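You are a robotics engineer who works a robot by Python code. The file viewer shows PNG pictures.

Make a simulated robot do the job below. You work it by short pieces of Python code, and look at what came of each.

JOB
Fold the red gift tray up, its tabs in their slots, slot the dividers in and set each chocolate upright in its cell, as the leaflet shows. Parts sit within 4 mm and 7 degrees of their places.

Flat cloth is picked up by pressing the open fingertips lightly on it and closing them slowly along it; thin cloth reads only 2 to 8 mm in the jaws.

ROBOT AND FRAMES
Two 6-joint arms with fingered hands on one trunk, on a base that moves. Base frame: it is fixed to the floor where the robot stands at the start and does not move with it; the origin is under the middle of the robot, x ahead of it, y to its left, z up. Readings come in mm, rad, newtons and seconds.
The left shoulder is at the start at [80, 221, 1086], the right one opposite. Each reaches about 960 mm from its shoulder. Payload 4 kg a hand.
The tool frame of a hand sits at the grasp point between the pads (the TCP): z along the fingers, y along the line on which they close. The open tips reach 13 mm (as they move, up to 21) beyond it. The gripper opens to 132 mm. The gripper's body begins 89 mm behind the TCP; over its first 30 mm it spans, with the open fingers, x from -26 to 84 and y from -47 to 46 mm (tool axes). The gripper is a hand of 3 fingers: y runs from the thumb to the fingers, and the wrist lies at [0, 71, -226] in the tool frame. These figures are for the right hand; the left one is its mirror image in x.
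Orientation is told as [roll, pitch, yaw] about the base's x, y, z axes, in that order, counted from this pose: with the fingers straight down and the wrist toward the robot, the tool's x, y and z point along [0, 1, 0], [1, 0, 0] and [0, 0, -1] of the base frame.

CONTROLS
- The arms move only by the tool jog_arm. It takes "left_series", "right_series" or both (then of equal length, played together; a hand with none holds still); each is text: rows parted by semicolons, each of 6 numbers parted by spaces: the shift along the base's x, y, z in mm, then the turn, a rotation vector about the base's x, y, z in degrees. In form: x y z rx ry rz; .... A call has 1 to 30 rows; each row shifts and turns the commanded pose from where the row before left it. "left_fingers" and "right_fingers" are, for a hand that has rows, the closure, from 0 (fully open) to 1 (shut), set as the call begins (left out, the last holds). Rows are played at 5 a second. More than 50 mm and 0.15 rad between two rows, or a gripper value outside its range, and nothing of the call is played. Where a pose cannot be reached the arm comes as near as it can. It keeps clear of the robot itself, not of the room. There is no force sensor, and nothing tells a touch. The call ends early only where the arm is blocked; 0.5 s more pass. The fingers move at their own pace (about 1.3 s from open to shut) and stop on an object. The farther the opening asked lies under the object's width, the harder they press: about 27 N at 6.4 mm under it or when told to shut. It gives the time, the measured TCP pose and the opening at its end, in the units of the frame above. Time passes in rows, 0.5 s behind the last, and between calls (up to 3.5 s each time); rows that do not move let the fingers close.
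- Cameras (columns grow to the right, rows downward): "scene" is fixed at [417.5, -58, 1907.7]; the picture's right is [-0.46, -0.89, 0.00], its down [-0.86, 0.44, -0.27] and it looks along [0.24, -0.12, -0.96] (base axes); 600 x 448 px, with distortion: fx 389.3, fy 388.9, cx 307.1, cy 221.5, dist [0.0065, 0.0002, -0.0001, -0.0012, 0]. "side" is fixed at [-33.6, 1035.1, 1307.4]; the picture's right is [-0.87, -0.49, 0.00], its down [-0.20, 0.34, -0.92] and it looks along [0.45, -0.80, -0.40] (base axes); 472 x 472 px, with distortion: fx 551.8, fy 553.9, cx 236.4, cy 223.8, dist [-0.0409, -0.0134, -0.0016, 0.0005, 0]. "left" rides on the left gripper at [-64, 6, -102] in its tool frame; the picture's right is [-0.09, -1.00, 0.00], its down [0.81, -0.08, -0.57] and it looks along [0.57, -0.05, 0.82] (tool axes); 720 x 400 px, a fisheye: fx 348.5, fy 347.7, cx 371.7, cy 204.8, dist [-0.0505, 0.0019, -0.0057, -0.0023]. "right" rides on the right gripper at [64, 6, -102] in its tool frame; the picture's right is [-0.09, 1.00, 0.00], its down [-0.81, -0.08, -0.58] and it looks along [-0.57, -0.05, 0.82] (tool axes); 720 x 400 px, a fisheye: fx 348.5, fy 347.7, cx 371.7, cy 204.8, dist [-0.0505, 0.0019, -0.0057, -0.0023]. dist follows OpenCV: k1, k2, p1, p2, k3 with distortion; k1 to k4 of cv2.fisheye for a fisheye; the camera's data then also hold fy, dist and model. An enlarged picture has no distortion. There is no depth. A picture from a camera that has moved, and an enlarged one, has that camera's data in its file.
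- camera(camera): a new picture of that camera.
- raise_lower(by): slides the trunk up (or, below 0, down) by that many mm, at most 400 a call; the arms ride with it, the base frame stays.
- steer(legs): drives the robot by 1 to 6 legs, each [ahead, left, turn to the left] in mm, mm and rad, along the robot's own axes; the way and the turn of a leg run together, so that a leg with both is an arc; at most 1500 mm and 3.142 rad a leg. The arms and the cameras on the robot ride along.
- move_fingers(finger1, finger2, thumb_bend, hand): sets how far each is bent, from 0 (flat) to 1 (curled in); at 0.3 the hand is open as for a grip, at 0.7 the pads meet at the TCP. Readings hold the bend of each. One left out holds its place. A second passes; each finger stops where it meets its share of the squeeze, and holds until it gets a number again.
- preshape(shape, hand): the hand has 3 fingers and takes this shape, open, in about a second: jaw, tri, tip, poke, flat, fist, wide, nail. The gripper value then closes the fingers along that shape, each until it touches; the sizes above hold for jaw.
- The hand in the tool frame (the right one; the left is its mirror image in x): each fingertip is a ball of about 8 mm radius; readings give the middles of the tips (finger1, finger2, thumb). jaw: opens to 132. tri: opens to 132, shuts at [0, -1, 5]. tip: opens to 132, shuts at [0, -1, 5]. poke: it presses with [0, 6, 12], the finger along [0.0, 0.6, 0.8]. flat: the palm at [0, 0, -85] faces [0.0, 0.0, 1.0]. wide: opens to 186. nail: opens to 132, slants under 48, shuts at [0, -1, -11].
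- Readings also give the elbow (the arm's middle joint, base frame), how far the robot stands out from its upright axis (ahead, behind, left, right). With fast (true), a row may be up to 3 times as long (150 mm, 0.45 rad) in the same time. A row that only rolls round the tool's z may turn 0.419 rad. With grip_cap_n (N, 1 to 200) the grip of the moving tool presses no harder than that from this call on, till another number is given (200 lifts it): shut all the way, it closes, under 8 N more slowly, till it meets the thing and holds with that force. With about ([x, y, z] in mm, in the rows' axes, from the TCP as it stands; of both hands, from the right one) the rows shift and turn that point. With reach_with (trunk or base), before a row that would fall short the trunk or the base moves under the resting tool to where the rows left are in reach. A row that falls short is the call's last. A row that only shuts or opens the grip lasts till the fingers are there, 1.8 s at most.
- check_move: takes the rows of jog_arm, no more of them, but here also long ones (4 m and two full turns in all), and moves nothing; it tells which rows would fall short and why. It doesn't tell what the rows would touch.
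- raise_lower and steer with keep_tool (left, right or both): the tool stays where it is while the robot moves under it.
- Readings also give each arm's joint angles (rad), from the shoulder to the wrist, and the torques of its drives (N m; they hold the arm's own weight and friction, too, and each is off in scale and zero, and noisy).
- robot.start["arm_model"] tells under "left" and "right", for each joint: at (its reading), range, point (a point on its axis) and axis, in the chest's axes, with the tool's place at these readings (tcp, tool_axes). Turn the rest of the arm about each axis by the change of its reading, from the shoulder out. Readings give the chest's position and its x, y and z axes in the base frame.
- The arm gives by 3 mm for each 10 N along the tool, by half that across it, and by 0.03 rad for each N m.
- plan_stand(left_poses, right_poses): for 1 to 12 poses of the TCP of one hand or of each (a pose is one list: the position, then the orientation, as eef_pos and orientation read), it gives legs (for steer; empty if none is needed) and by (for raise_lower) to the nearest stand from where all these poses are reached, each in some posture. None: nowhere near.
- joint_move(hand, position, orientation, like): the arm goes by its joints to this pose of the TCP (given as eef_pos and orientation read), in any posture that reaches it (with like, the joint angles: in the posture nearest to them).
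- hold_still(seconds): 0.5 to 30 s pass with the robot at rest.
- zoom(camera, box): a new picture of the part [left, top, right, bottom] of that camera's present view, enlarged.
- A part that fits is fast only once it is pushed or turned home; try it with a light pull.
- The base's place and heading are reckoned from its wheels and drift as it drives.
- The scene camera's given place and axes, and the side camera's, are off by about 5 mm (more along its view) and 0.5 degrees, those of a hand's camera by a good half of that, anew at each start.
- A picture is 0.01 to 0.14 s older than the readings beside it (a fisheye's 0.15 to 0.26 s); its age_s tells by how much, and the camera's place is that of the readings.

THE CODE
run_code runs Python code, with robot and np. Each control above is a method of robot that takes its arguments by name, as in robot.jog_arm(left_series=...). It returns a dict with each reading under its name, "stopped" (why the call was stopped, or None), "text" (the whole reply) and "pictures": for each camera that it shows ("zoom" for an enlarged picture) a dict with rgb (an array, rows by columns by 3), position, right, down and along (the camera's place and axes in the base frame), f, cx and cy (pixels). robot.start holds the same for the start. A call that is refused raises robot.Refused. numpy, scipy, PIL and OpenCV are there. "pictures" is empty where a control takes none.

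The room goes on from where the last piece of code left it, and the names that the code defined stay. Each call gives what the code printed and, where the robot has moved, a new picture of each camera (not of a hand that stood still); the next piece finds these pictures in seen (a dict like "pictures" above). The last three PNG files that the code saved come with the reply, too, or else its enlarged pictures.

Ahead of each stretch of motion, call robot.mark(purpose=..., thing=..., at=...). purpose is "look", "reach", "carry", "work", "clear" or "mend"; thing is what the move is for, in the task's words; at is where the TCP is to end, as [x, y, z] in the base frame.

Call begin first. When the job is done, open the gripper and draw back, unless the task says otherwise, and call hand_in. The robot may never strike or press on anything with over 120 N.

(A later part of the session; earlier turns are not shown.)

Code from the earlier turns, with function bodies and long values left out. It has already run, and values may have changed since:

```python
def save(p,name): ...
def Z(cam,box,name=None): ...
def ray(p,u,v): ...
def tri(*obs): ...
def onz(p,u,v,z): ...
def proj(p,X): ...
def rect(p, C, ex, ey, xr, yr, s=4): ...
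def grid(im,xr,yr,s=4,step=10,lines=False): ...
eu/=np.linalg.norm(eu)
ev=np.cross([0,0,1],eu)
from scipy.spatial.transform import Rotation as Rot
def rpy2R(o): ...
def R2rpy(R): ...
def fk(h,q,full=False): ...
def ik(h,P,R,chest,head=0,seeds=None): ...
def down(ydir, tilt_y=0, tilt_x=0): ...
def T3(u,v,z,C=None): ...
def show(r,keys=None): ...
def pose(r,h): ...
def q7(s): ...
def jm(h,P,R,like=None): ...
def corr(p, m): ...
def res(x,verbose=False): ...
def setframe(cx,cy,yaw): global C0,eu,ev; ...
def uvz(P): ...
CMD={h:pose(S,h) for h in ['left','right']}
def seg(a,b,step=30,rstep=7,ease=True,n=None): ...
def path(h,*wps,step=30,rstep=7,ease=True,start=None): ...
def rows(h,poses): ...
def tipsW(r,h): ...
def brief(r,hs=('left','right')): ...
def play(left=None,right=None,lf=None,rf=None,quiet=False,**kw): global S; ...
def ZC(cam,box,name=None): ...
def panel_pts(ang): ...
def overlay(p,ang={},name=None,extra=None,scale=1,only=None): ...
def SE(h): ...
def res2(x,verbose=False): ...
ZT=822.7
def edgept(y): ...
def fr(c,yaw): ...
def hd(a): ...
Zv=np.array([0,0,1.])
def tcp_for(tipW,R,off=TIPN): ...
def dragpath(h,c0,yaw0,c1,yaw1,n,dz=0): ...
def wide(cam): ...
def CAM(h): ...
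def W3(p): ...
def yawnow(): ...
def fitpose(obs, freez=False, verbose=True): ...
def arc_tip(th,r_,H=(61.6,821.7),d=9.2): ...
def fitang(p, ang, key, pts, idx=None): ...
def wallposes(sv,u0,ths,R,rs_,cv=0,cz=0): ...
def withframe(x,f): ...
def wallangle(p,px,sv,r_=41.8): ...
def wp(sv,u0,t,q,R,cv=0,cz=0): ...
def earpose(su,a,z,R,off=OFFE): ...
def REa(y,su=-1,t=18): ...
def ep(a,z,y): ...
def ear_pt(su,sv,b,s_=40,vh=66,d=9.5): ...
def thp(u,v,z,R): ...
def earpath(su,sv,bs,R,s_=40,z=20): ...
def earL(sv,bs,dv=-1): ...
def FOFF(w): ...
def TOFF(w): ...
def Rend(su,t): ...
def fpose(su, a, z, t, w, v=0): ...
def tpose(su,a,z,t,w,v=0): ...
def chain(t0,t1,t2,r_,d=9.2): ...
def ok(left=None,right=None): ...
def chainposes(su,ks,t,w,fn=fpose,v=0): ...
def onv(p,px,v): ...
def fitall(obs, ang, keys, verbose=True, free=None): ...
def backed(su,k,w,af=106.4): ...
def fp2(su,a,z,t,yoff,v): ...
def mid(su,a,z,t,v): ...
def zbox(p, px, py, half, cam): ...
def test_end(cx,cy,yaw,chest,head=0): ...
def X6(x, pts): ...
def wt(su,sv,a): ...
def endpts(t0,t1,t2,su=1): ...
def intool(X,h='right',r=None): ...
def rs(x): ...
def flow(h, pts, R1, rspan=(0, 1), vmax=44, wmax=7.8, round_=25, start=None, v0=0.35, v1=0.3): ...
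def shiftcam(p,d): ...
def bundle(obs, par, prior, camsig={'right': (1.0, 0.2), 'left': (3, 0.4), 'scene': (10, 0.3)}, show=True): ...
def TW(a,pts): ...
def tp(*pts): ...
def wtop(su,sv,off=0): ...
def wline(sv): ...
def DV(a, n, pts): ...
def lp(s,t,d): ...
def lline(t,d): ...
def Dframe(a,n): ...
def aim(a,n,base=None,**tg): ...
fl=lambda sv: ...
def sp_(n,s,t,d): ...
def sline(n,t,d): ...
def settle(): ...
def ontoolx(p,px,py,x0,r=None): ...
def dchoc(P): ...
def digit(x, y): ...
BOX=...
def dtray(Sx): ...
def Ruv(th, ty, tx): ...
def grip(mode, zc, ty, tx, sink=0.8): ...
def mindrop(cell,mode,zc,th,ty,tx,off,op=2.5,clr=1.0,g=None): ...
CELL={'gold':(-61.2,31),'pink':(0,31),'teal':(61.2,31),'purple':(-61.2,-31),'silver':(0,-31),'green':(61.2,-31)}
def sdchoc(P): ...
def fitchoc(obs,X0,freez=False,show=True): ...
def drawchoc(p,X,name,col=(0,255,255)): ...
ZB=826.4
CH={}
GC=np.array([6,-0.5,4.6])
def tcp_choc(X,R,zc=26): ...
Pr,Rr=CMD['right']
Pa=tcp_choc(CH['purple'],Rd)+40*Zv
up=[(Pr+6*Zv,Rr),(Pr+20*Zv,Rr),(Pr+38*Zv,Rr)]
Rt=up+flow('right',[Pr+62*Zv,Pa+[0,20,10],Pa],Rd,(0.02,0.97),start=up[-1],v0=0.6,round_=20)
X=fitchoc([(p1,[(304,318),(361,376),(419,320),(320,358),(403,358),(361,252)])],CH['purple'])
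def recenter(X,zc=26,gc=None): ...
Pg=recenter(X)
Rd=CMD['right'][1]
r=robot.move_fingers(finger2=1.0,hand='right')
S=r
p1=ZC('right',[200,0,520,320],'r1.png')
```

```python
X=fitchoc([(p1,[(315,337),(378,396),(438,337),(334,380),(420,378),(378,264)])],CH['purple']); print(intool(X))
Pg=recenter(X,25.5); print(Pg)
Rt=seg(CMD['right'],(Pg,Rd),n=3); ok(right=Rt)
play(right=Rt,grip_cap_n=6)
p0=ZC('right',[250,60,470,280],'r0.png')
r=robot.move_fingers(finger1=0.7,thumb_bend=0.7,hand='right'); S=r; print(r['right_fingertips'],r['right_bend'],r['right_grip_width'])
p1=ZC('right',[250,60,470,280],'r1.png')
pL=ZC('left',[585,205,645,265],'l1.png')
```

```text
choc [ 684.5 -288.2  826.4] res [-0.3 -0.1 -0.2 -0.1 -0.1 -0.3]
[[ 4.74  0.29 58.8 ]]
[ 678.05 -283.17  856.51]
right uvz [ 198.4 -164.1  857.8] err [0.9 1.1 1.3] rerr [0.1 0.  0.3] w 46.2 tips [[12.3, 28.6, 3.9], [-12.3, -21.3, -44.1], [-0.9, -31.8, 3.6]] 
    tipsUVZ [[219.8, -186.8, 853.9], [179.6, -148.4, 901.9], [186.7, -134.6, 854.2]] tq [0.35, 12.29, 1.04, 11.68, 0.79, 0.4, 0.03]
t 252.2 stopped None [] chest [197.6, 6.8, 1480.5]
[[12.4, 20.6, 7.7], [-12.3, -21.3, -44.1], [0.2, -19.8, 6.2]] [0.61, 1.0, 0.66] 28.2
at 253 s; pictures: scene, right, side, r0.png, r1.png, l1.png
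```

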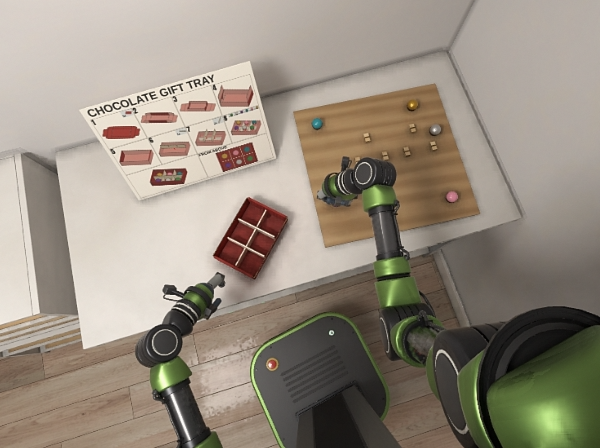

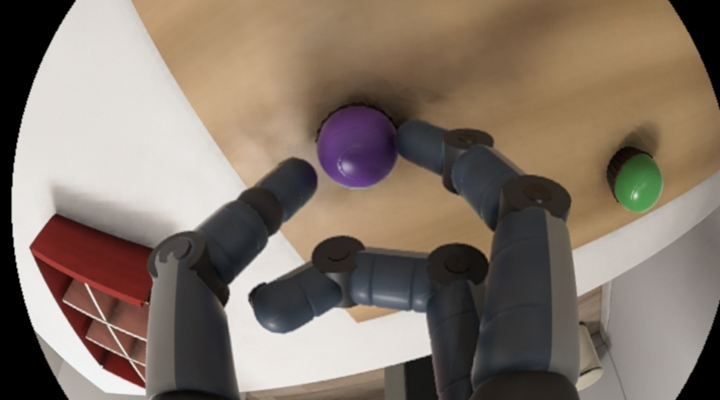

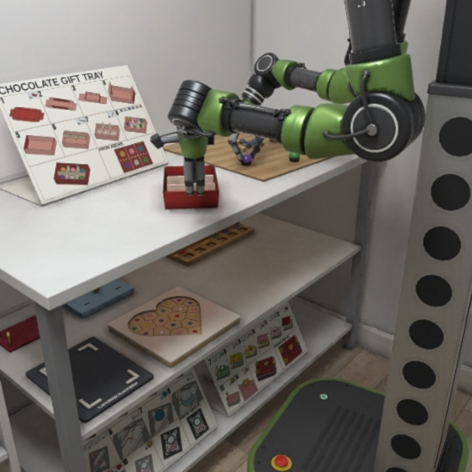

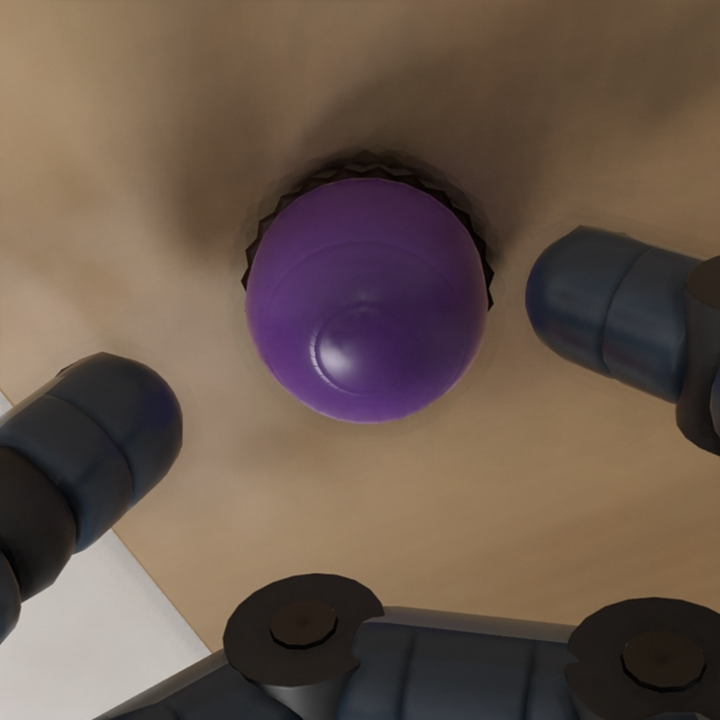

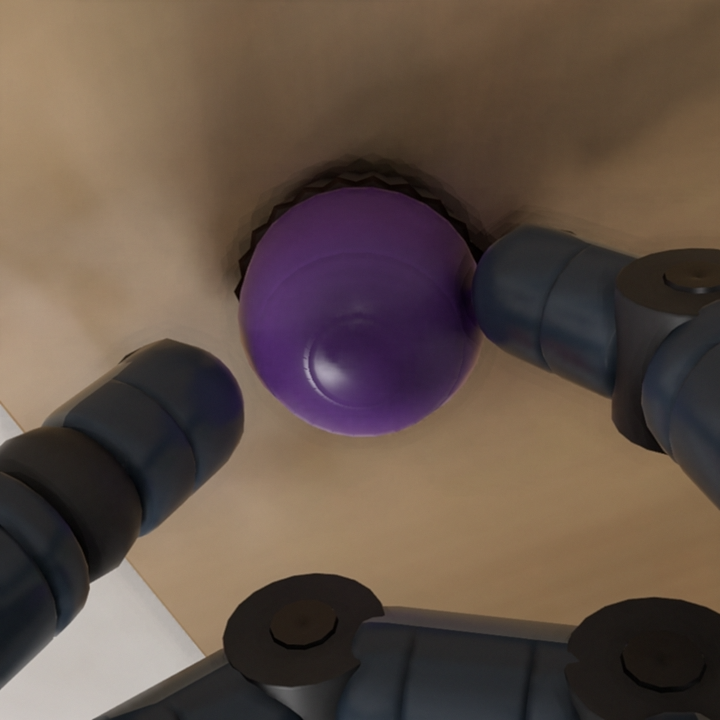

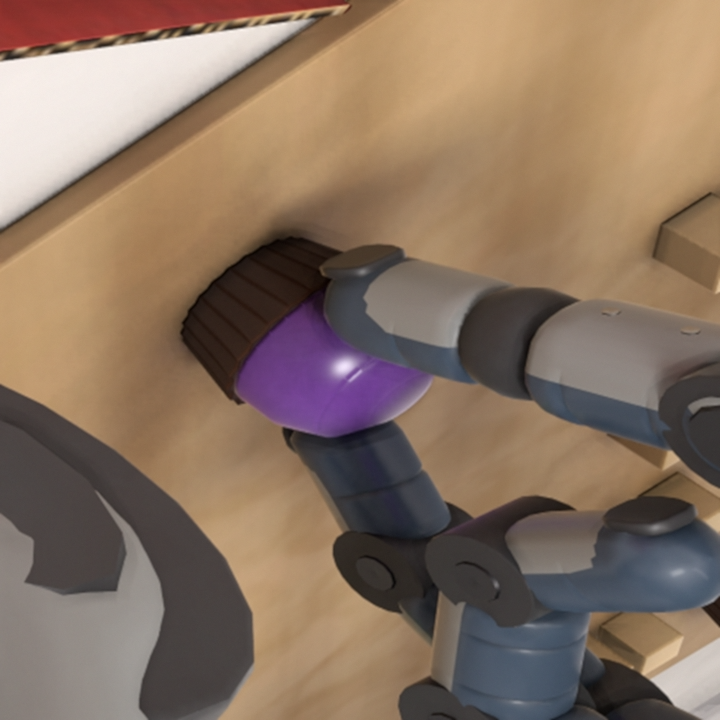

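```python
Pr,Rr=CMD['right']
robot.mark(purpose='carry',thing='purple chocolate',at=[float(x) for x in T3(*CELL['purple'],858)])
play(right=[(Pr,Rr),(Pr+3*Zv,Rr),(Pr+9*Zv,Rr)])
print(S['right_bend'])
p1=ZC('right',[250,60,470,280],'r1.png')
pL=ZC('left',[585,205,645,265],'l1.png')
```

```text
right uvz [ 198.7 -164.6  865.1] err [ 1.2  0.7 -0.4] rerr [ 0.1 -0.1  0.2] w 25.5 tips [[12.0, 22.6, 7.0], [-12.3, -21.3, -44.1], [0.2, -15.4, 5.9]] 
    tipsUVZ [[217.7, -181.7, 858.0], [180.0, -148.9, 909.3], [193.7, -150.0, 859.2]] tq [0.26, 12.42, 0.86, 12.09, 0.68, 0.24, 0.12]
t 254.7 stopped None [] chest [197.5, 6.9, 1480.5]
[0.6, 1.0, 0.68]
at 255 s; pictures: scene, right, side, r1.png, l1.png
```

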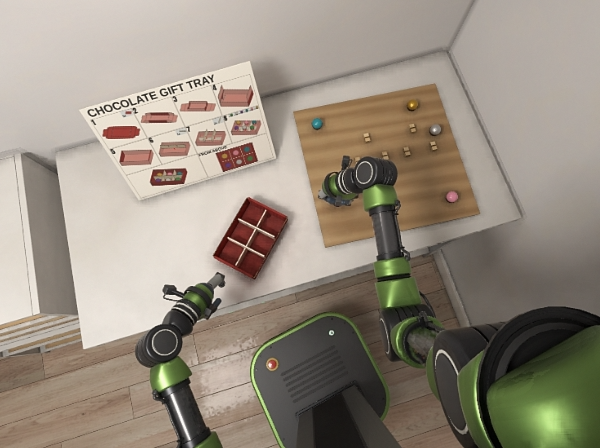

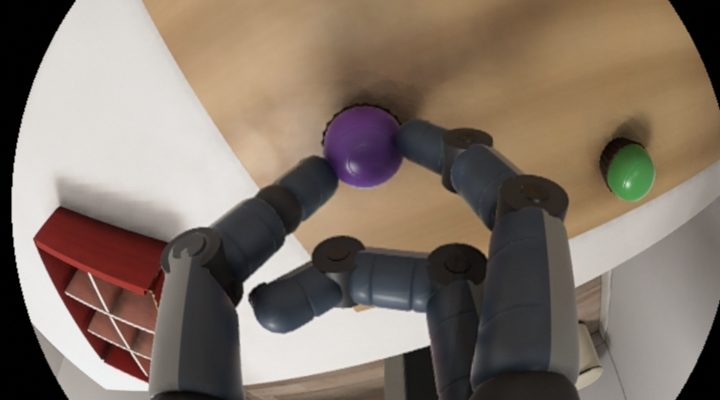

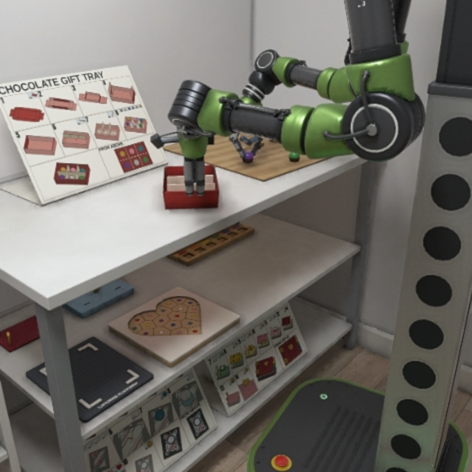

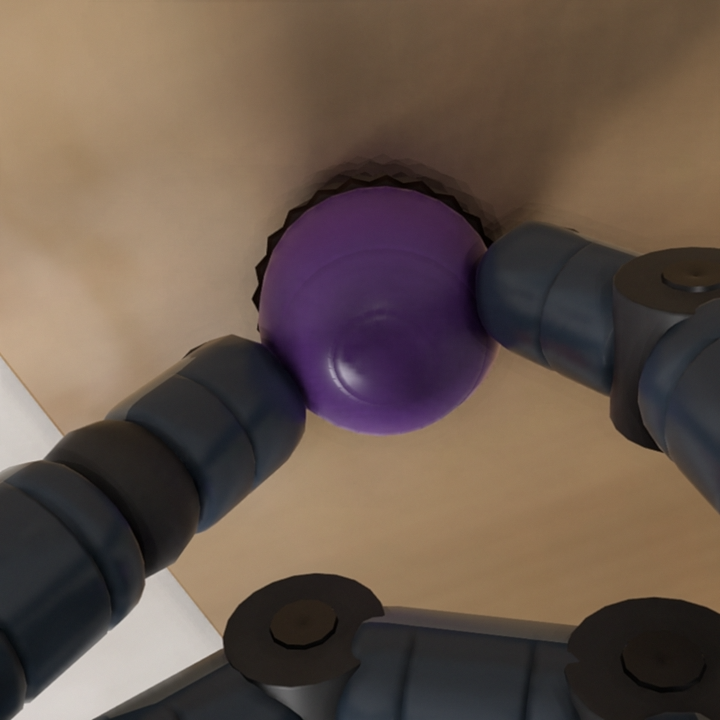

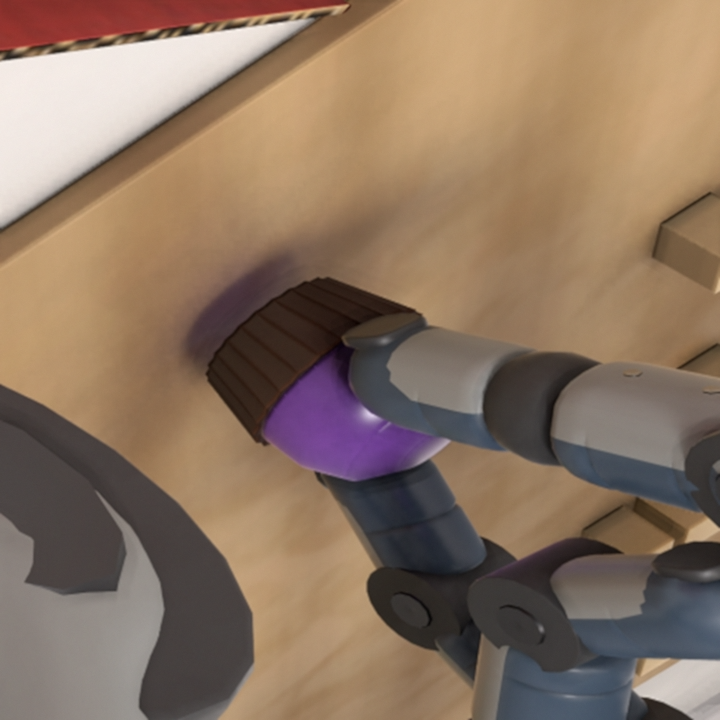

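```python
X=fitchoc([(p1,[(259,305),(380,187),(385,434),(472,392),(318,414),(290,224),(452,213)])],CH['purple']+[0,0,8],freez=True); CT=intool(X)[0]; print(CT)
def clearance(CT,tips,cell,th,h,op,grid=(0,0)):
    R=Ruv(th,0,0); Sx=np.concatenate([digit(12,tips[0][1]+op)+[0,0,tips[0][2]-5,0],digit(0,tips[2][1]-op)+[0,0,tips[2][2]-4.2,0]])
    W=np.c_[(Sx[:,:3]-CT)@R.T+[cell[0],cell[1],h],Sx[:,3]]
    return dtray(W[:15]),dtray(W[15:])
def bestplace(CT,tips,cell,op=2.2,clr=0.8):
    res=[]
    for th in range(20,46,3):
        for du in(-1.5,0,1.5):
            for dv in(-1.5,0,1.5):
                for h in np.arange(0,20,.5):
                    if min(clearance(CT,tips,(cell[0]+du,cell[1]+dv),th,h,op))>=clr: res.append((h+0.25*np.hypot(du,dv),h,th,du,dv)); break
    return sorted(res)[:4]
print(bestplace(CT,S['right_fingertips'],CELL['purple']))
setframe(698,-25,35.3)
Rp=down(-hd(35.3+30)); 
def tcp_at(cell,h,R,CT): return T3(cell[0],cell[1],ZT+h)-R@CT
Pr,Rr=CMD['right']; Pt=tcp_at(CELL['purple'],30,Rp,CT)
Rt=flow('right',[Pr+50*Zv,Pt+30*Zv,Pt],Rp,(0.05,0.8),round_=14,vmax=36)
for P,R in Rt: print(uvz(P+R@CT).round(0),end=' ')
ok(right=Rt)
```

```text
choc [ 680.2 -285.9  829.2] res [ 0.1 -0.6 -0.1  0.3 -0.2  0.4  0. ]
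[ 1.97  1.28 35.93]
[(np.float64(3.875), np.float64(3.5), 29, -1.5, 0), (np.float64(4.0303300858899105), np.float64(3.5), 29, -1.5, 1.5), (np.float64(4.5), np.float64(4.5), 26, 0, 0), (np.float64(4.5303300858899105), np.float64(4.0), 26, -1.5, 1.5)]
[ 201. -166.  847.] [ 199. -165.  872.] [ 170. -150.  880.] [ 138. -133.  880.] [ 106. -117.  881.] [  75. -101.  881.] [ 43. -85. 881.] [ 12. -68. 882.] [-20. -52. 882.] [-48. -38. 882.] [-61. -31. 867.] [-61. -31. 853.]
at 255 s; pictures: scene, side
```

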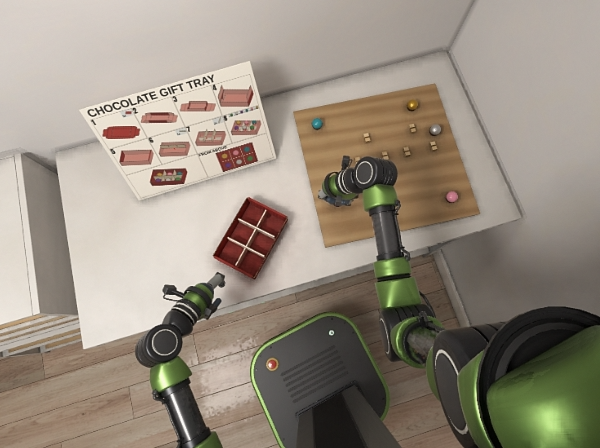

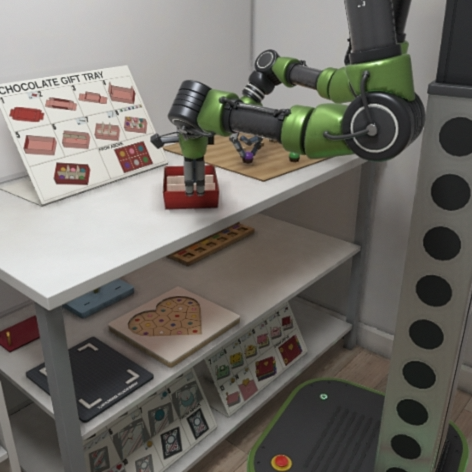

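```python
prof=np.array([(13.4,0),(16.5,12.7),(15.2,12.8),(15.2,19.7),(12.4,25.3),(6,29.6),(0,30.6)])
X=fitchoc([(p1,[(259,305),(380,187),(385,434),(472,392),(318,414),(290,224),(452,213)])],np.r_[CH['purple'][:2],865.1-31.7]); CT=intool(X)[0]; print(CT)
print(bestplace(CT,S['right_fingertips'],CELL['purple']))
Pr,Rr=CMD['right']; Pt=tcp_at(CELL['purple'],24,Rp,CT)
Rt=flow('right',[Pr+48*Zv,Pt+34*Zv,Pt],Rp,(0.05,0.8),round_=14,vmax=36)
for P,R in Rt: print(uvz(P+R@CT).round(0),end=' ')
ok(right=Rt)
play(right=Rt)
p1=ZC('right',[170,0,550,380],'r1.png')
pL=ZC('left',[430,20,660,250],'l1.png')
```

```text
choc [ 681.6 -287.3  833.4] res [-0.1 -0.8 -0.6 -0.2 -0.6 -0.2 -0.2]
[ 3.86  1.62 31.7 ]
[(np.float64(6.375), np.float64(6.0), 32, -1.5, 0), (np.float64(6.5303300858899105), np.float64(6.0), 32, -1.5, 1.5), (np.float64(6.875), np.float64(6.5), 29, 0, 1.5), (np.float64(7.0303300858899105), np.float64(6.5), 29, -1.5, 1.5)]
[ 203. -166.  851.] [ 200. -164.  876.] [ 169. -148.  882.] [ 137. -132.  882.] [ 105. -115.  881.] [ 73. -99. 881.] [ 41. -83. 881.] [  9. -67. 881.] [-23. -50. 881.] [-51. -36. 879.] [-61. -31. 862.] [-61. -31. 847.] right uvz [-63.2 -33.5 880.9] err [ 2.1 -2.   2.5] rerr [-0.1  0.2 -0. ] w 25.1 tips [[12.0, 22.6, 7.0], [-12.3, -21.3, -44.1], [0.2, -15.4, 5.9]] 
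    tipsUVZ [[-41.5, -47.1, 873.9], [-84.5, -21.1, 925.0], [-70.7, -20.1, 875.0]] tq [0.5, 11.73, 1.01, 12.36, 0.52, 0.59, 0.07]
t 257.7 stopped None [] chest [198.2, 9.1, 1477.6]
at 258 s; pictures: scene, right, side, r1.png, l1.png
```

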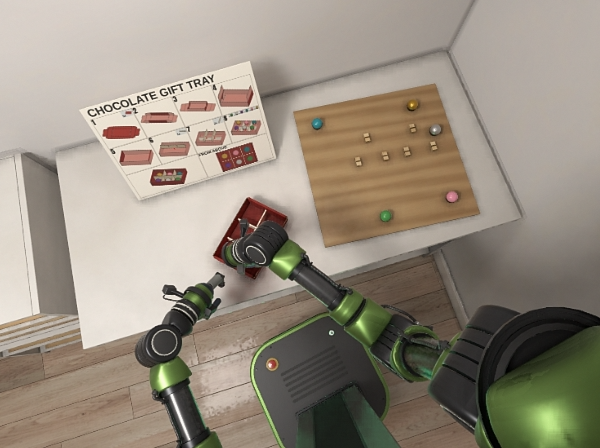

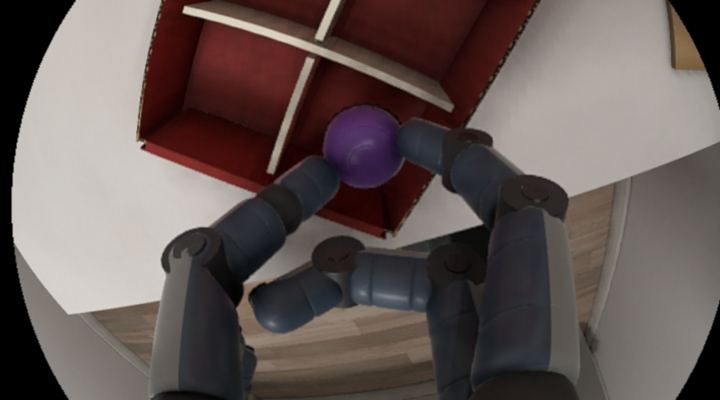

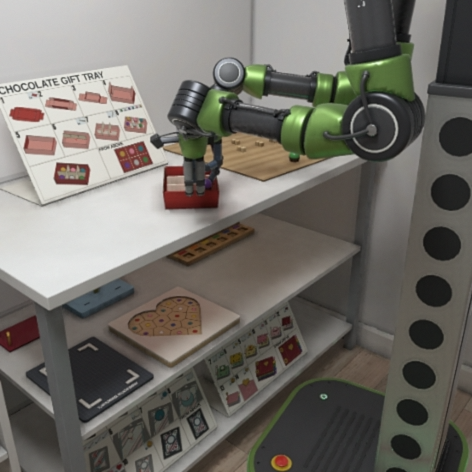

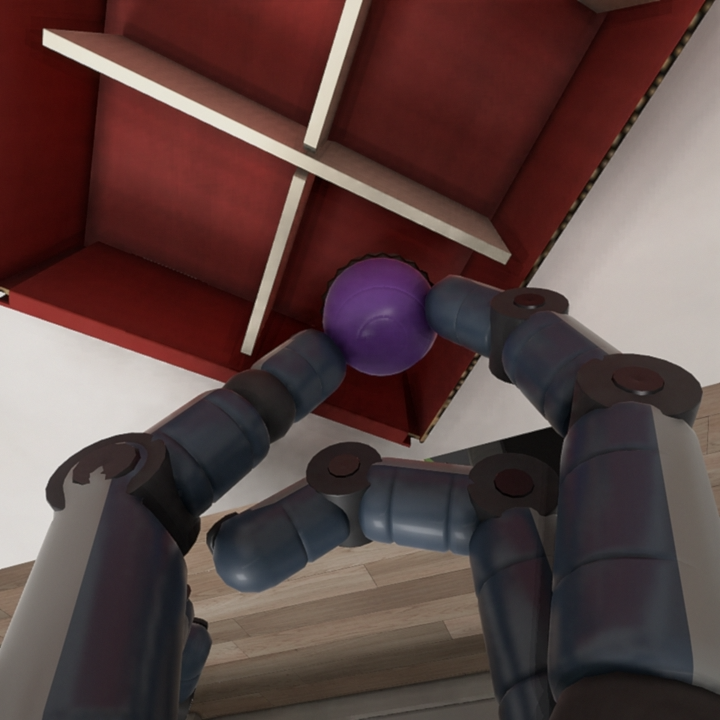

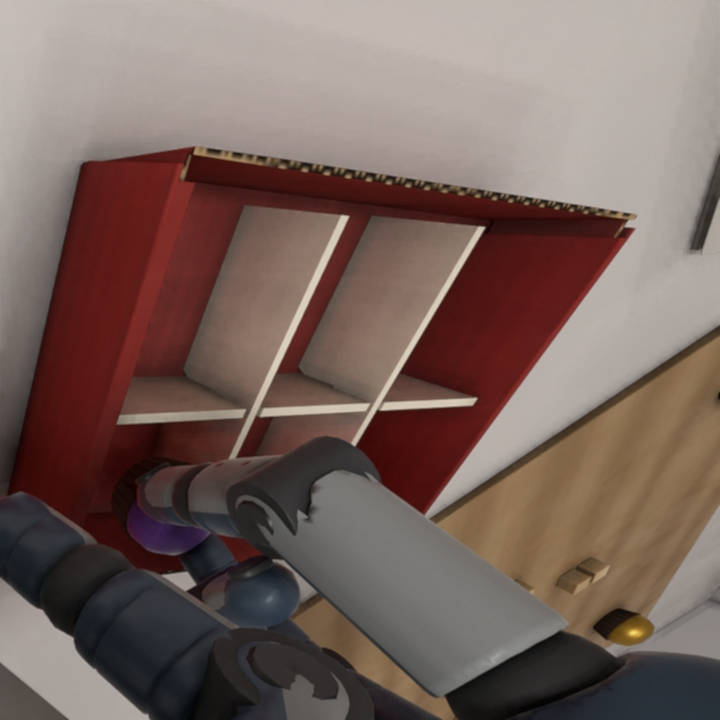

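```python
def camA(p): return np.stack([p['right'],p['down'],p['along']],1)
P,R=pose(S,'right'); print((p1['position']-P)@R,(R.T@camA(p1)).round(3))
pn=ZC('right',[170,0,550,380],'r1.png'); print(pn['position']-p1['position'])
```

```text
[  64.33   10.22 -104.92] [[-0.09 -0.81 -0.57]
 [ 1.   -0.08 -0.05]
 [-0.   -0.58  0.82]]
[0. 0. 0.]
at 258 s; pictures: r1.png
```

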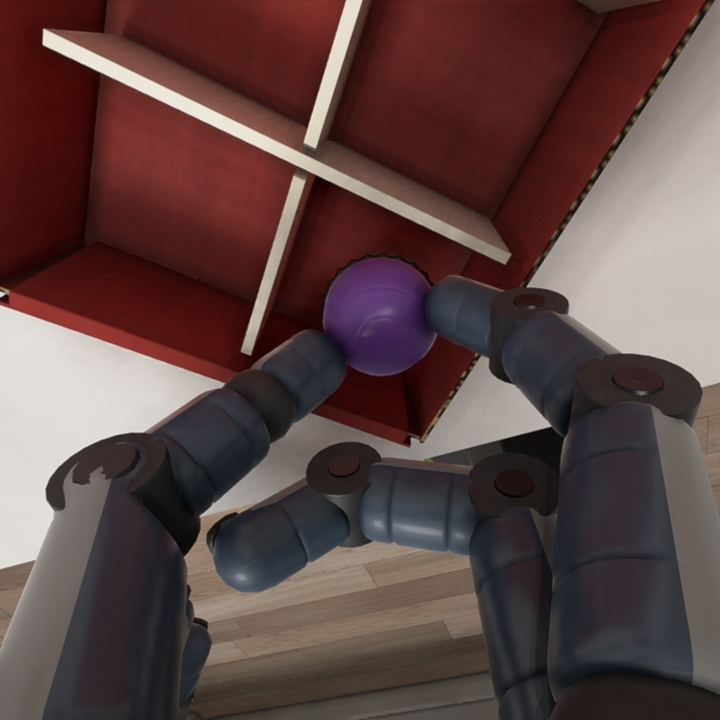

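```python
GP=dict(cx=698,cy=-25,yaw=35.3,F=84.6,N=84.6,lu=-0.5,lv=-0.3,lh=35.6,lyaw=0.3,lpitch=0,llean=0,hl=88.5,H=35.6,hs=58.1,ayaw_=0.,byaw_=0.)
def gs(n,s,d=0,t=0):
    # point on a short divider riding on the long one
    def f(a):
        b=dict(a); c=Rot.from_euler('z',a['lyaw'],degrees=True).apply([30.3 if n=='a' else -30.3,0,0])
        b.update({n+'u':a['lu']+c[0],n+'v':a['lv']+c[1],n+'h':a['lh'],n+'yaw':90+a['lyaw']+a[n+'yaw_'],n+'pitch':0,n+'lean':0})
        ss=np.atleast_1d(s); return DV(b,n,[[x*a['hs'] if abs(x)==1 else x,t,d*a['H']] for x in ss])
    return f
GPR=dict(hl=.2,H=.2,cx=10,cy=10,yaw=1,lh=.2,lpitch=.05,llean=.1,hs=.2,N=1.5,F=1.5,lu=1.5,lv=1.5,lyaw=1,ayaw_=1.5,byaw_=1.5)
CS={'right':(2.0,.25),'left':(3,.4),'scene':(10,.3)}
obs=[('right',p1,[(gs('b',1),44,38),(gs('b',-1),506,259),(lp(-1,0,0),246,354),(lp(-34.3,0,0),300,175),(lp(-26.3,0,0),312,147),(lline(0,0),354,0),(gs('b',1,1,-1.5),103,34),(gs('b',-1,1,-1.5),492,218),
      (tp([-97.4,-62.2,42.6]),409,444),(tp([-97.4,62.2,42.6]),0,301),(wtop(-1,-1),421,440),(wline(-1),713,0),(fl(-1),600,15),(fl(1),90,200)])]
A,cd=bundle(obs,GP,GPR,CS)
def chocpose(p,A,cd,CT):
    # chocolate's base in the tray frame, by way of the fitted camera
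    P,R=pose(S,'right'); q=shiftcam(p,cd['right']); Q=Rot.from_rotvec(cd['right'][3:],degrees=True).as_matrix()
    X=q['position']+Q@(P+R@CT-p['position']); c,u_,v_=np.array([A['cx'],A['cy'],ZT]),hd(A['yaw']-90),hd(A['yaw'])
    return np.array([(X-c)@u_,(X-c)@v_,X[2]-ZT])
Xh=fitchoc([(p1,[(323,315),(380,258),(382,376),(425,355),(345,362),(340,275),(420,275)])],pose(S,'right')[0]+pose(S,'right')[1]@CT); CT2=intool(Xh)[0]; print(CT,CT2)
cp=chocpose(p1,A,cd,CT2); print('choc in tray',cp)
print(bestplace(CT2,S['right_fingertips'],CELL['purple']))
```

```text
{'cx': '699.3±2.1', 'cy': '-24.8±2.1', 'yaw': '35.2±0.3', 'F': '84.6±1.5', 'N': '83.7±0.8', 'lu': '-0.8±0.4', 'lv': '-1.2±0.5', 'lh': '35.7±0.2', 'lyaw': '0.9±0.4', 'lpitch': '-0.0±0.0', 'llean': '-0.0±0.1', 'hl': '88.6±0.2', 'H': '35.5±0.2', 'hs': '58.4±0.2', 'ayaw_': '0.0±1.5', 'byaw_': '-0.6±0.4'}
right [-0.1 -0.   1.5  0.1  0.3  0. ] res mm [-0.1 -0.1  0.6 -0.  -0.  -0.7 -0.2  0.8 -0.7 -0.5  0.   6.3  0.3 -1.2 -0.1 -0.   0.5 -0.7  0.3  0.9 -0.5  0.4 -1.5  0.2]
choc [637.9   3.2 849.2] res [-0.2 -0.7 -0.7 -0.3 -0.6 -0.2 -0.2]
[ 3.86  1.62 31.7 ] [ 5.2   1.99 31.69]
choc in tray [-58.93 -34.63  28.34]
[(np.float64(6.375), np.float64(6.0), 29, 0, 1.5), (np.float64(6.375), np.float64(6.0), 32, 0, 1.5), (np.float64(6.5), np.float64(6.5), 32, 0, 0), (np.float64(6.5303300858899105), np.float64(6.0), 29, -1.5, 1.5)]
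at 258 s; pictures: none, as the robot has not moved
```

```python
setframe(698.8,-25,35.25)
CT=CT2
Pt=tcp_at((-61.2,-31),13,Rp,CT)
Rt=seg(CMD['right'],(Pt,Rp),n=2)+[(Pt,Rp)]
play(right=Rt)
p1=ZC('right',[170,0,550,380],'r1.png')
pL=ZC('left',[450,110,570,230],'l1.png')
```

```text
right uvz [-64.9 -32.5 869.5] err [ 1.8 -0.6  2.1] rerr [ 0.1  0.2 -0. ] w 25.1 tips [[12.0, 22.6, 7.0], [-12.3, -21.3, -44.1], [0.2, -15.4, 5.9]] 
    tipsUVZ [[-43.2, -46.1, 862.5], [-86.0, -20.2, 913.6], [-72.4, -19.1, 863.6]] tq [0.25, 12.75, 1.09, 11.98, 0.57, 0.63, 0.0]
t 258.4 stopped None [] chest [198.2, 9.1, 1477.6]
at 258 s; pictures: scene, right, side, r1.png, l1.png
```

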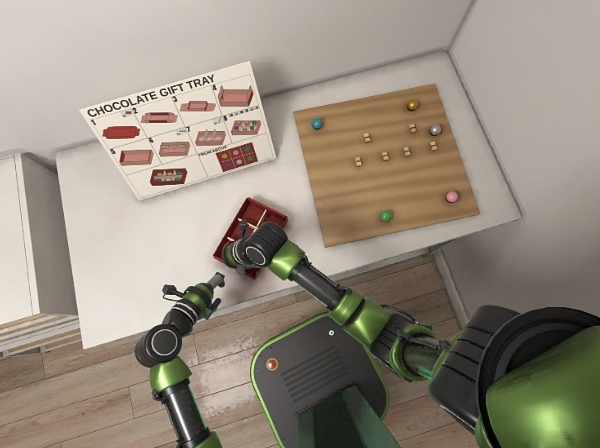

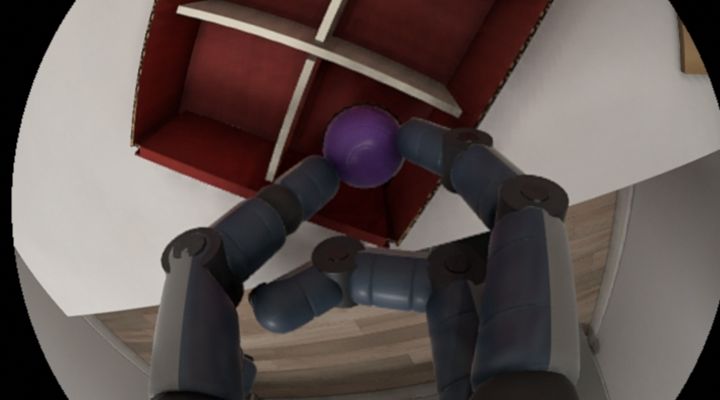

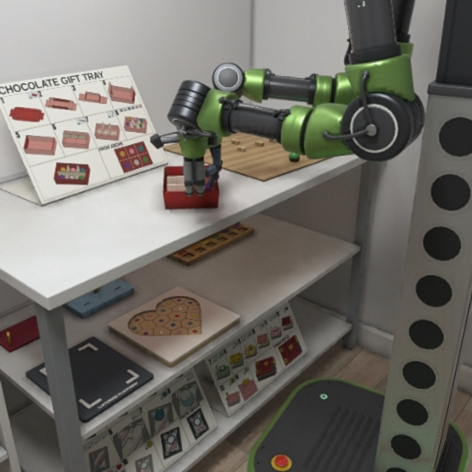

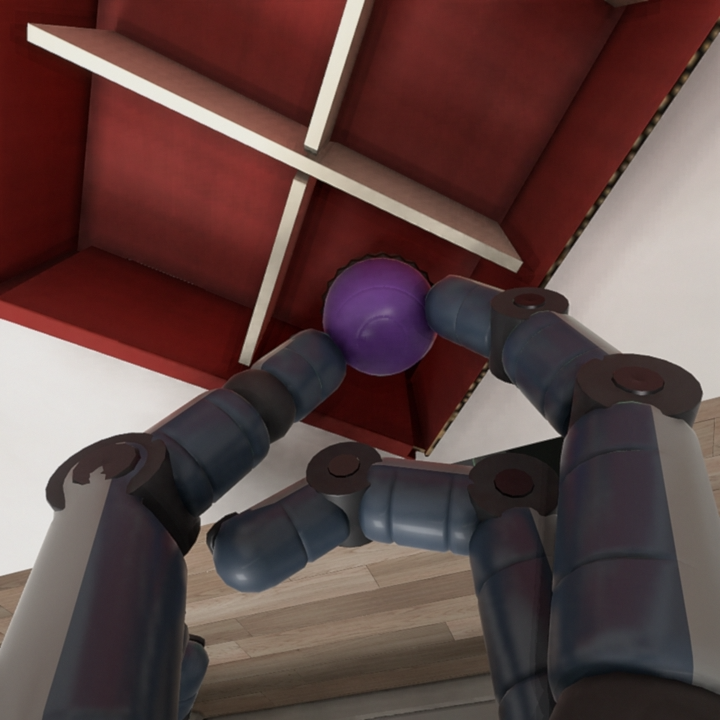

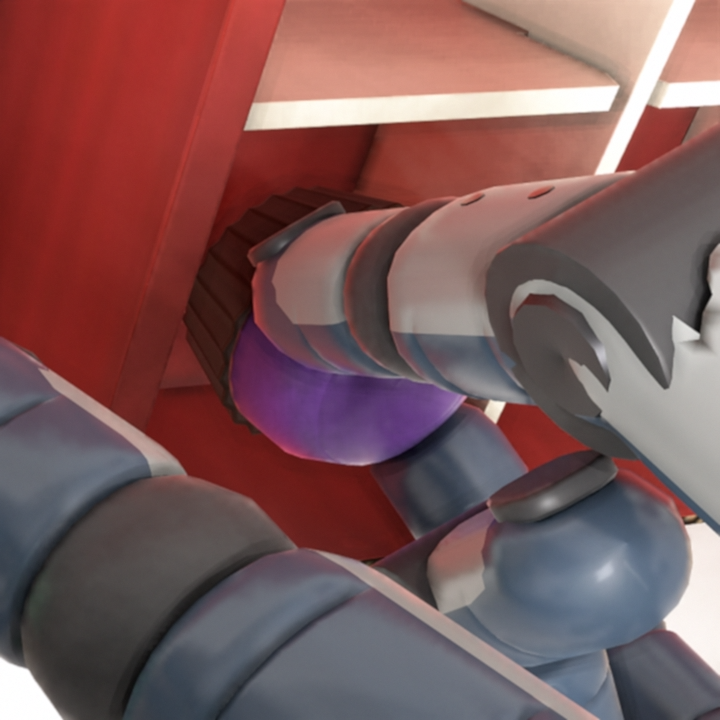

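```python
obs=[('right',p1,[(gs('b',1),28,34),(gs('b',-1),518,266),(lp(-1,0,0),244,363),(lp(-34.3,0,0),301,178),(lp(-26.3,0,0),312,150),(lline(0,0),355,0),(gs('b',1,1,-1.5),100,29),(gs('b',-1,1,-1.5),500,220),
      (tp([-97.4,-62.2,42.6]),412,459),(tp([-97.4,30,42.6],[-97.4,-30,42.6]),0,318),(wtop(-1,-1),424,454),(wline(-1),719,28),(fl(-1),620,10),(fl(1),82,200)])]
A,cd=bundle(obs,GP,GPR,CS)
cp=chocpose(p1,A,cd,CT); print('choc in tray',cp)
def setbox(A):
    global BOX
    u,v=A['lu'],A['lv']; k=np.radians(A['lyaw'])
    BOX=[((-88.5+u+29.5*i,v-1.5+k*(-74+29.5*i),0),(-59+u+29.5*i,v+1.5+k*(-74+29.5*i),35.6)) for i in range(6)]
    BOX+=[((-31.8+u,-58,0),(-28.8+u,58,35.6)),((28.8+u,-58,0),(31.8+u,58,35.6)),((90.5,-62,0),(97.4,62,42.6)),((-97.4,-62,0),(-90.5,62,42.6)),((-95,63.6,0),(95,66,41)),((-95,-66,0),(95,-63.6,41))]
setbox(A)
tips=S['right_fingertips']
for h in (8,6,5,4,3):
    print(h,[(d,np.round(clearance(CT,tips,(-61.2+d[0],-31+d[1]),30,h,0),1).tolist()) for d in [(0,0),(-1,0),(0,-1),(-1,1),(0,1)]])
print(bestplace(CT,tips,CELL['purple']))
```

```text
{'cx': '700.1±2.1', 'cy': '-22.9±2.1', 'yaw': '35.1±0.3', 'F': '84.6±1.5', 'N': '84.1±0.7', 'lu': '-0.1±0.5', 'lv': '-1.2±0.5', 'lh': '35.7±0.2', 'lyaw': '1.1±0.4', 'lpitch': '-0.0±0.0', 'llean': '0.0±0.1', 'hl': '88.5±0.2', 'H': '35.5±0.2', 'hs': '58.3±0.2', 'ayaw_': '0.0±1.5', 'byaw_': '-0.4±0.4'}
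right [-0.1 -0.1  4.9  0.1  0.4  0. ] res mm [-0.3 -0.2  0.5 -0.2 -0.  -0.2 -0.4  0.8 -0.4 -0.9 -0.1  4.   0.5 -0.7  0.2 -0.   0.5 -0.1  0.7 -0.3  0.4 -0.8  0.7]
choc in tray [-59.22 -34.93  20.48]
8 [((0, 0), [2.2, 3.0]), ((-1, 0), [2.2, 2.7]), ((0, -1), [1.4, 3.6]), ((-1, 1), [3.1, 2.2]), ((0, 1), [3.0, 2.2])]
6 [((0, 0), [1.1, 1.9]), ((-1, 0), [1.1, 1.9]), ((0, -1), [0.3, 2.8]), ((-1, 1), [1.9, 1.1]), ((0, 1), [1.9, 1.1])]
5 [((0, 0), [0.5, 1.4]), ((-1, 0), [0.5, 1.4]), ((0, -1), [-0.3, 2.2]), ((-1, 1), [1.4, 0.5]), ((0, 1), [1.4, 0.5])]
4 [((0, 0), [-0.0, 0.8]), ((-1, 0), [-0.0, 0.8]), ((0, -1), [-0.9, 1.6]), ((-1, 1), [0.8, 0.0]), ((0, 1), [0.8, 0.0])]
3 [((0, 0), [-0.6, 0.3]), ((-1, 0), [-0.6, 0.3]), ((0, -1), [-1.3, 1.1]), ((-1, 1), [0.2, -0.6]), ((0, 1), [0.2, -0.6])]
[(np.float64(6.5), np.float64(6.5), 32, 0, 0), (np.float64(8.5), np.float64(8.5), 29, 0, 0), (np.float64(8.875), np.float64(8.5), 29, -1.5, 0), (np.float64(8.875), np.float64(8.5), 29, 1.5, 0)]
at 258 s; pictures: none, as the robot has not moved
```

```python
def settle(t=0.5):
    global S
    S=robot.hold_still(seconds=t)
settle(); brief(S,['right'])
p1=ZC('right',[170,0,550,380],'r1.png'); print(p1.get('age_s'))
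```

```text
right uvz [-65.  -32.7 869.4] err [ 1.7 -0.8  2. ] rerr [ 0.1  0.2 -0. ] w 25.1 tips [[12.0, 22.6, 7.0], [-12.3, -21.3, -44.1], [0.2, -15.4, 5.9]] 
    tipsUVZ [[-43.3, -46.3, 862.4], [-86.1, -20.3, 913.5], [-72.5, -19.3, 863.5]] tq [0.35, 12.82, 1.08, 12.23, 0.5, 0.56, 0.06]
t 258.9 stopped None [] chest [198.2, 9.0, 1477.6]
0.222
at 259 s; pictures: scene, side, r1.png
```

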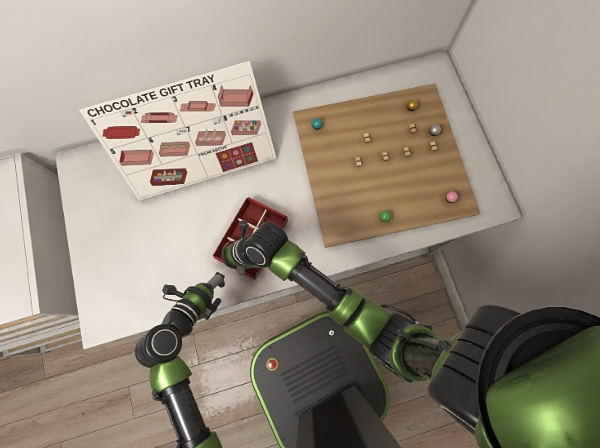

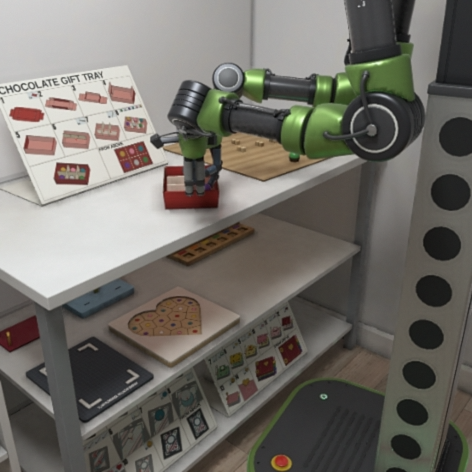

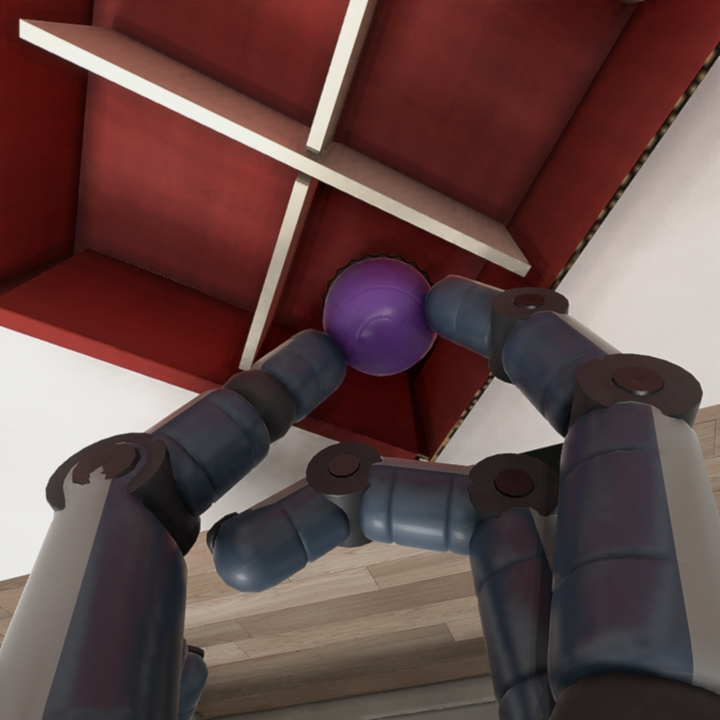

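```python
obs=[('right',p1,[(gs('b',1),19,29),(gs('b',-1),527,272),(lp(-1,0,0),245,369),(lp(-34.3,0,0),303,179),(lp(-26.3,0,0),314,151),(lline(0,0),359,0),(gs('b',1,1,-1.5),97,25),(gs('b',-1,1,-1.5),506,223),
      (tp([-97.4,30,42.6],[-97.4,-30,42.6]),0,326),(tp([-97.4,30,42.6],[-97.4,-30,42.6]),330,440),(wtop(-1,-1),428,461),(wline(-1),719,47),(fl(-1),628,10),(fl(1),78,200)])]
A,cd=bundle(obs,GP,GPR,CS)
cp=chocpose(p1,A,cd,CT); print('choc in tray',cp)
setbox(A)
for h in (7,6,5,4):
    print(h,[(d,np.round(clearance(CT,tips,(-61.2+d[0],-31+d[1]),30,h,0),1).tolist()) for d in [(0,0),(-1,0),(0,-1),(-1,1),(0,1)]])
```

```text
{'cx': '700.0±2.1', 'cy': '-23.8±2.1', 'yaw': '35.2±0.3', 'F': '84.6±1.5', 'N': '84.5±0.7', 'lu': '0.0±0.5', 'lv': '-1.4±0.5', 'lh': '35.7±0.2', 'lyaw': '1.0±0.4', 'lpitch': '0.0±0.0', 'llean': '0.0±0.1', 'hl': '88.5±0.2', 'H': '35.5±0.2', 'hs': '58.4±0.2', 'ayaw_': '0.0±1.5', 'byaw_': '-0.7±0.4'}
right [-0.1 -0.   0.8  0.1  0.4  0. ] res mm [-0.1 -0.3  0.3 -0.4 -0.2 -0.2 -0.3  1.  -0.2 -1.   0.1  3.6  0.5 -0.6  0.3 -0.3  0.2  0.5 -0.1  0.3 -0.9  0.7]
choc in tray [-60.09 -34.29  16.25]
7 [((0, 0), [1.7, 2.3]), ((-1, 0), [1.7, 2.3]), ((0, -1), [0.8, 3.1]), ((-1, 1), [2.5, 1.5]), ((0, 1), [2.5, 1.5])]
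6 [((0, 0), [1.1, 1.7]), ((-1, 0), [1.1, 1.7]), ((0, -1), [0.3, 2.6]), ((-1, 1), [1.9, 0.9]), ((0, 1), [1.9, 0.9])]
5 [((0, 0), [0.5, 1.2]), ((-1, 0), [0.5, 1.2]), ((0, -1), [-0.3, 2.0]), ((-1, 1), [1.4, 0.4]), ((0, 1), [1.4, 0.4])]
4 [((0, 0), [-0.0, 0.6]), ((-1, 0), [-0.0, 0.6]), ((0, -1), [-0.9, 1.5]), ((-1, 1), [0.8, -0.1]), ((0, 1), [0.8, -0.1])]
at 259 s; pictures: none, as the robot has not moved
```

```python
def bends(tips,op=3.0):
    return dict(finger1=round(0.58+(28.6-(tips[0][1]+op))/172,3),thumb_bend=round(0.58+((tips[2][1]-op)+31.8)/175,3))
Pr,Rr=CMD['right']; d=(-61.2-cp[0])*eu+(-31-cp[1])*ev; dz=6.5-cp[2]
play(right=[(Pr+d+0.3*dz*Zv,Rr),(Pr+d+0.7*dz*Zv,Rr),(Pr+d+dz*Zv,Rr)])
settle()
p0=ZC('right',[170,0,550,380],'r0.png')
b=bends(S['right_fingertips']); print(b)
S=robot.move_fingers(hand='right',**b); print(S['right_fingertips'],S['right_bend'])
p1=ZC('right',[170,0,550,380],'r1.png')
pL=ZC('left',[450,110,570,230],'l1.png')
```

```text
right uvz [-67.  -27.6 859.7] err [0.8 1.  2.1] rerr [ 0.1  0.2 -0. ] w 25.1 tips [[12.0, 22.6, 7.0], [-12.3, -21.3, -44.1], [0.2, -15.4, 5.9]] 
    tipsUVZ [[-45.3, -41.2, 852.7], [-88.2, -15.2, 903.8], [-74.6, -14.2, 853.8]] tq [0.34, 13.05, 1.12, 11.76, 0.61, 0.65, 0.03]
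t 259.9 stopped None [] chest [198.1, 9.0, 1477.6]
{'finger1': 0.597, 'thumb_bend': 0.657}
[[11.9, 26.0, 6.1], [-12.3, -21.3, -44.1], [-0.3, -17.5, 5.1]] [0.59, 1.0, 0.65]
at 261 s; pictures: scene, right, side, r0.png, r1.png, l1.png
```

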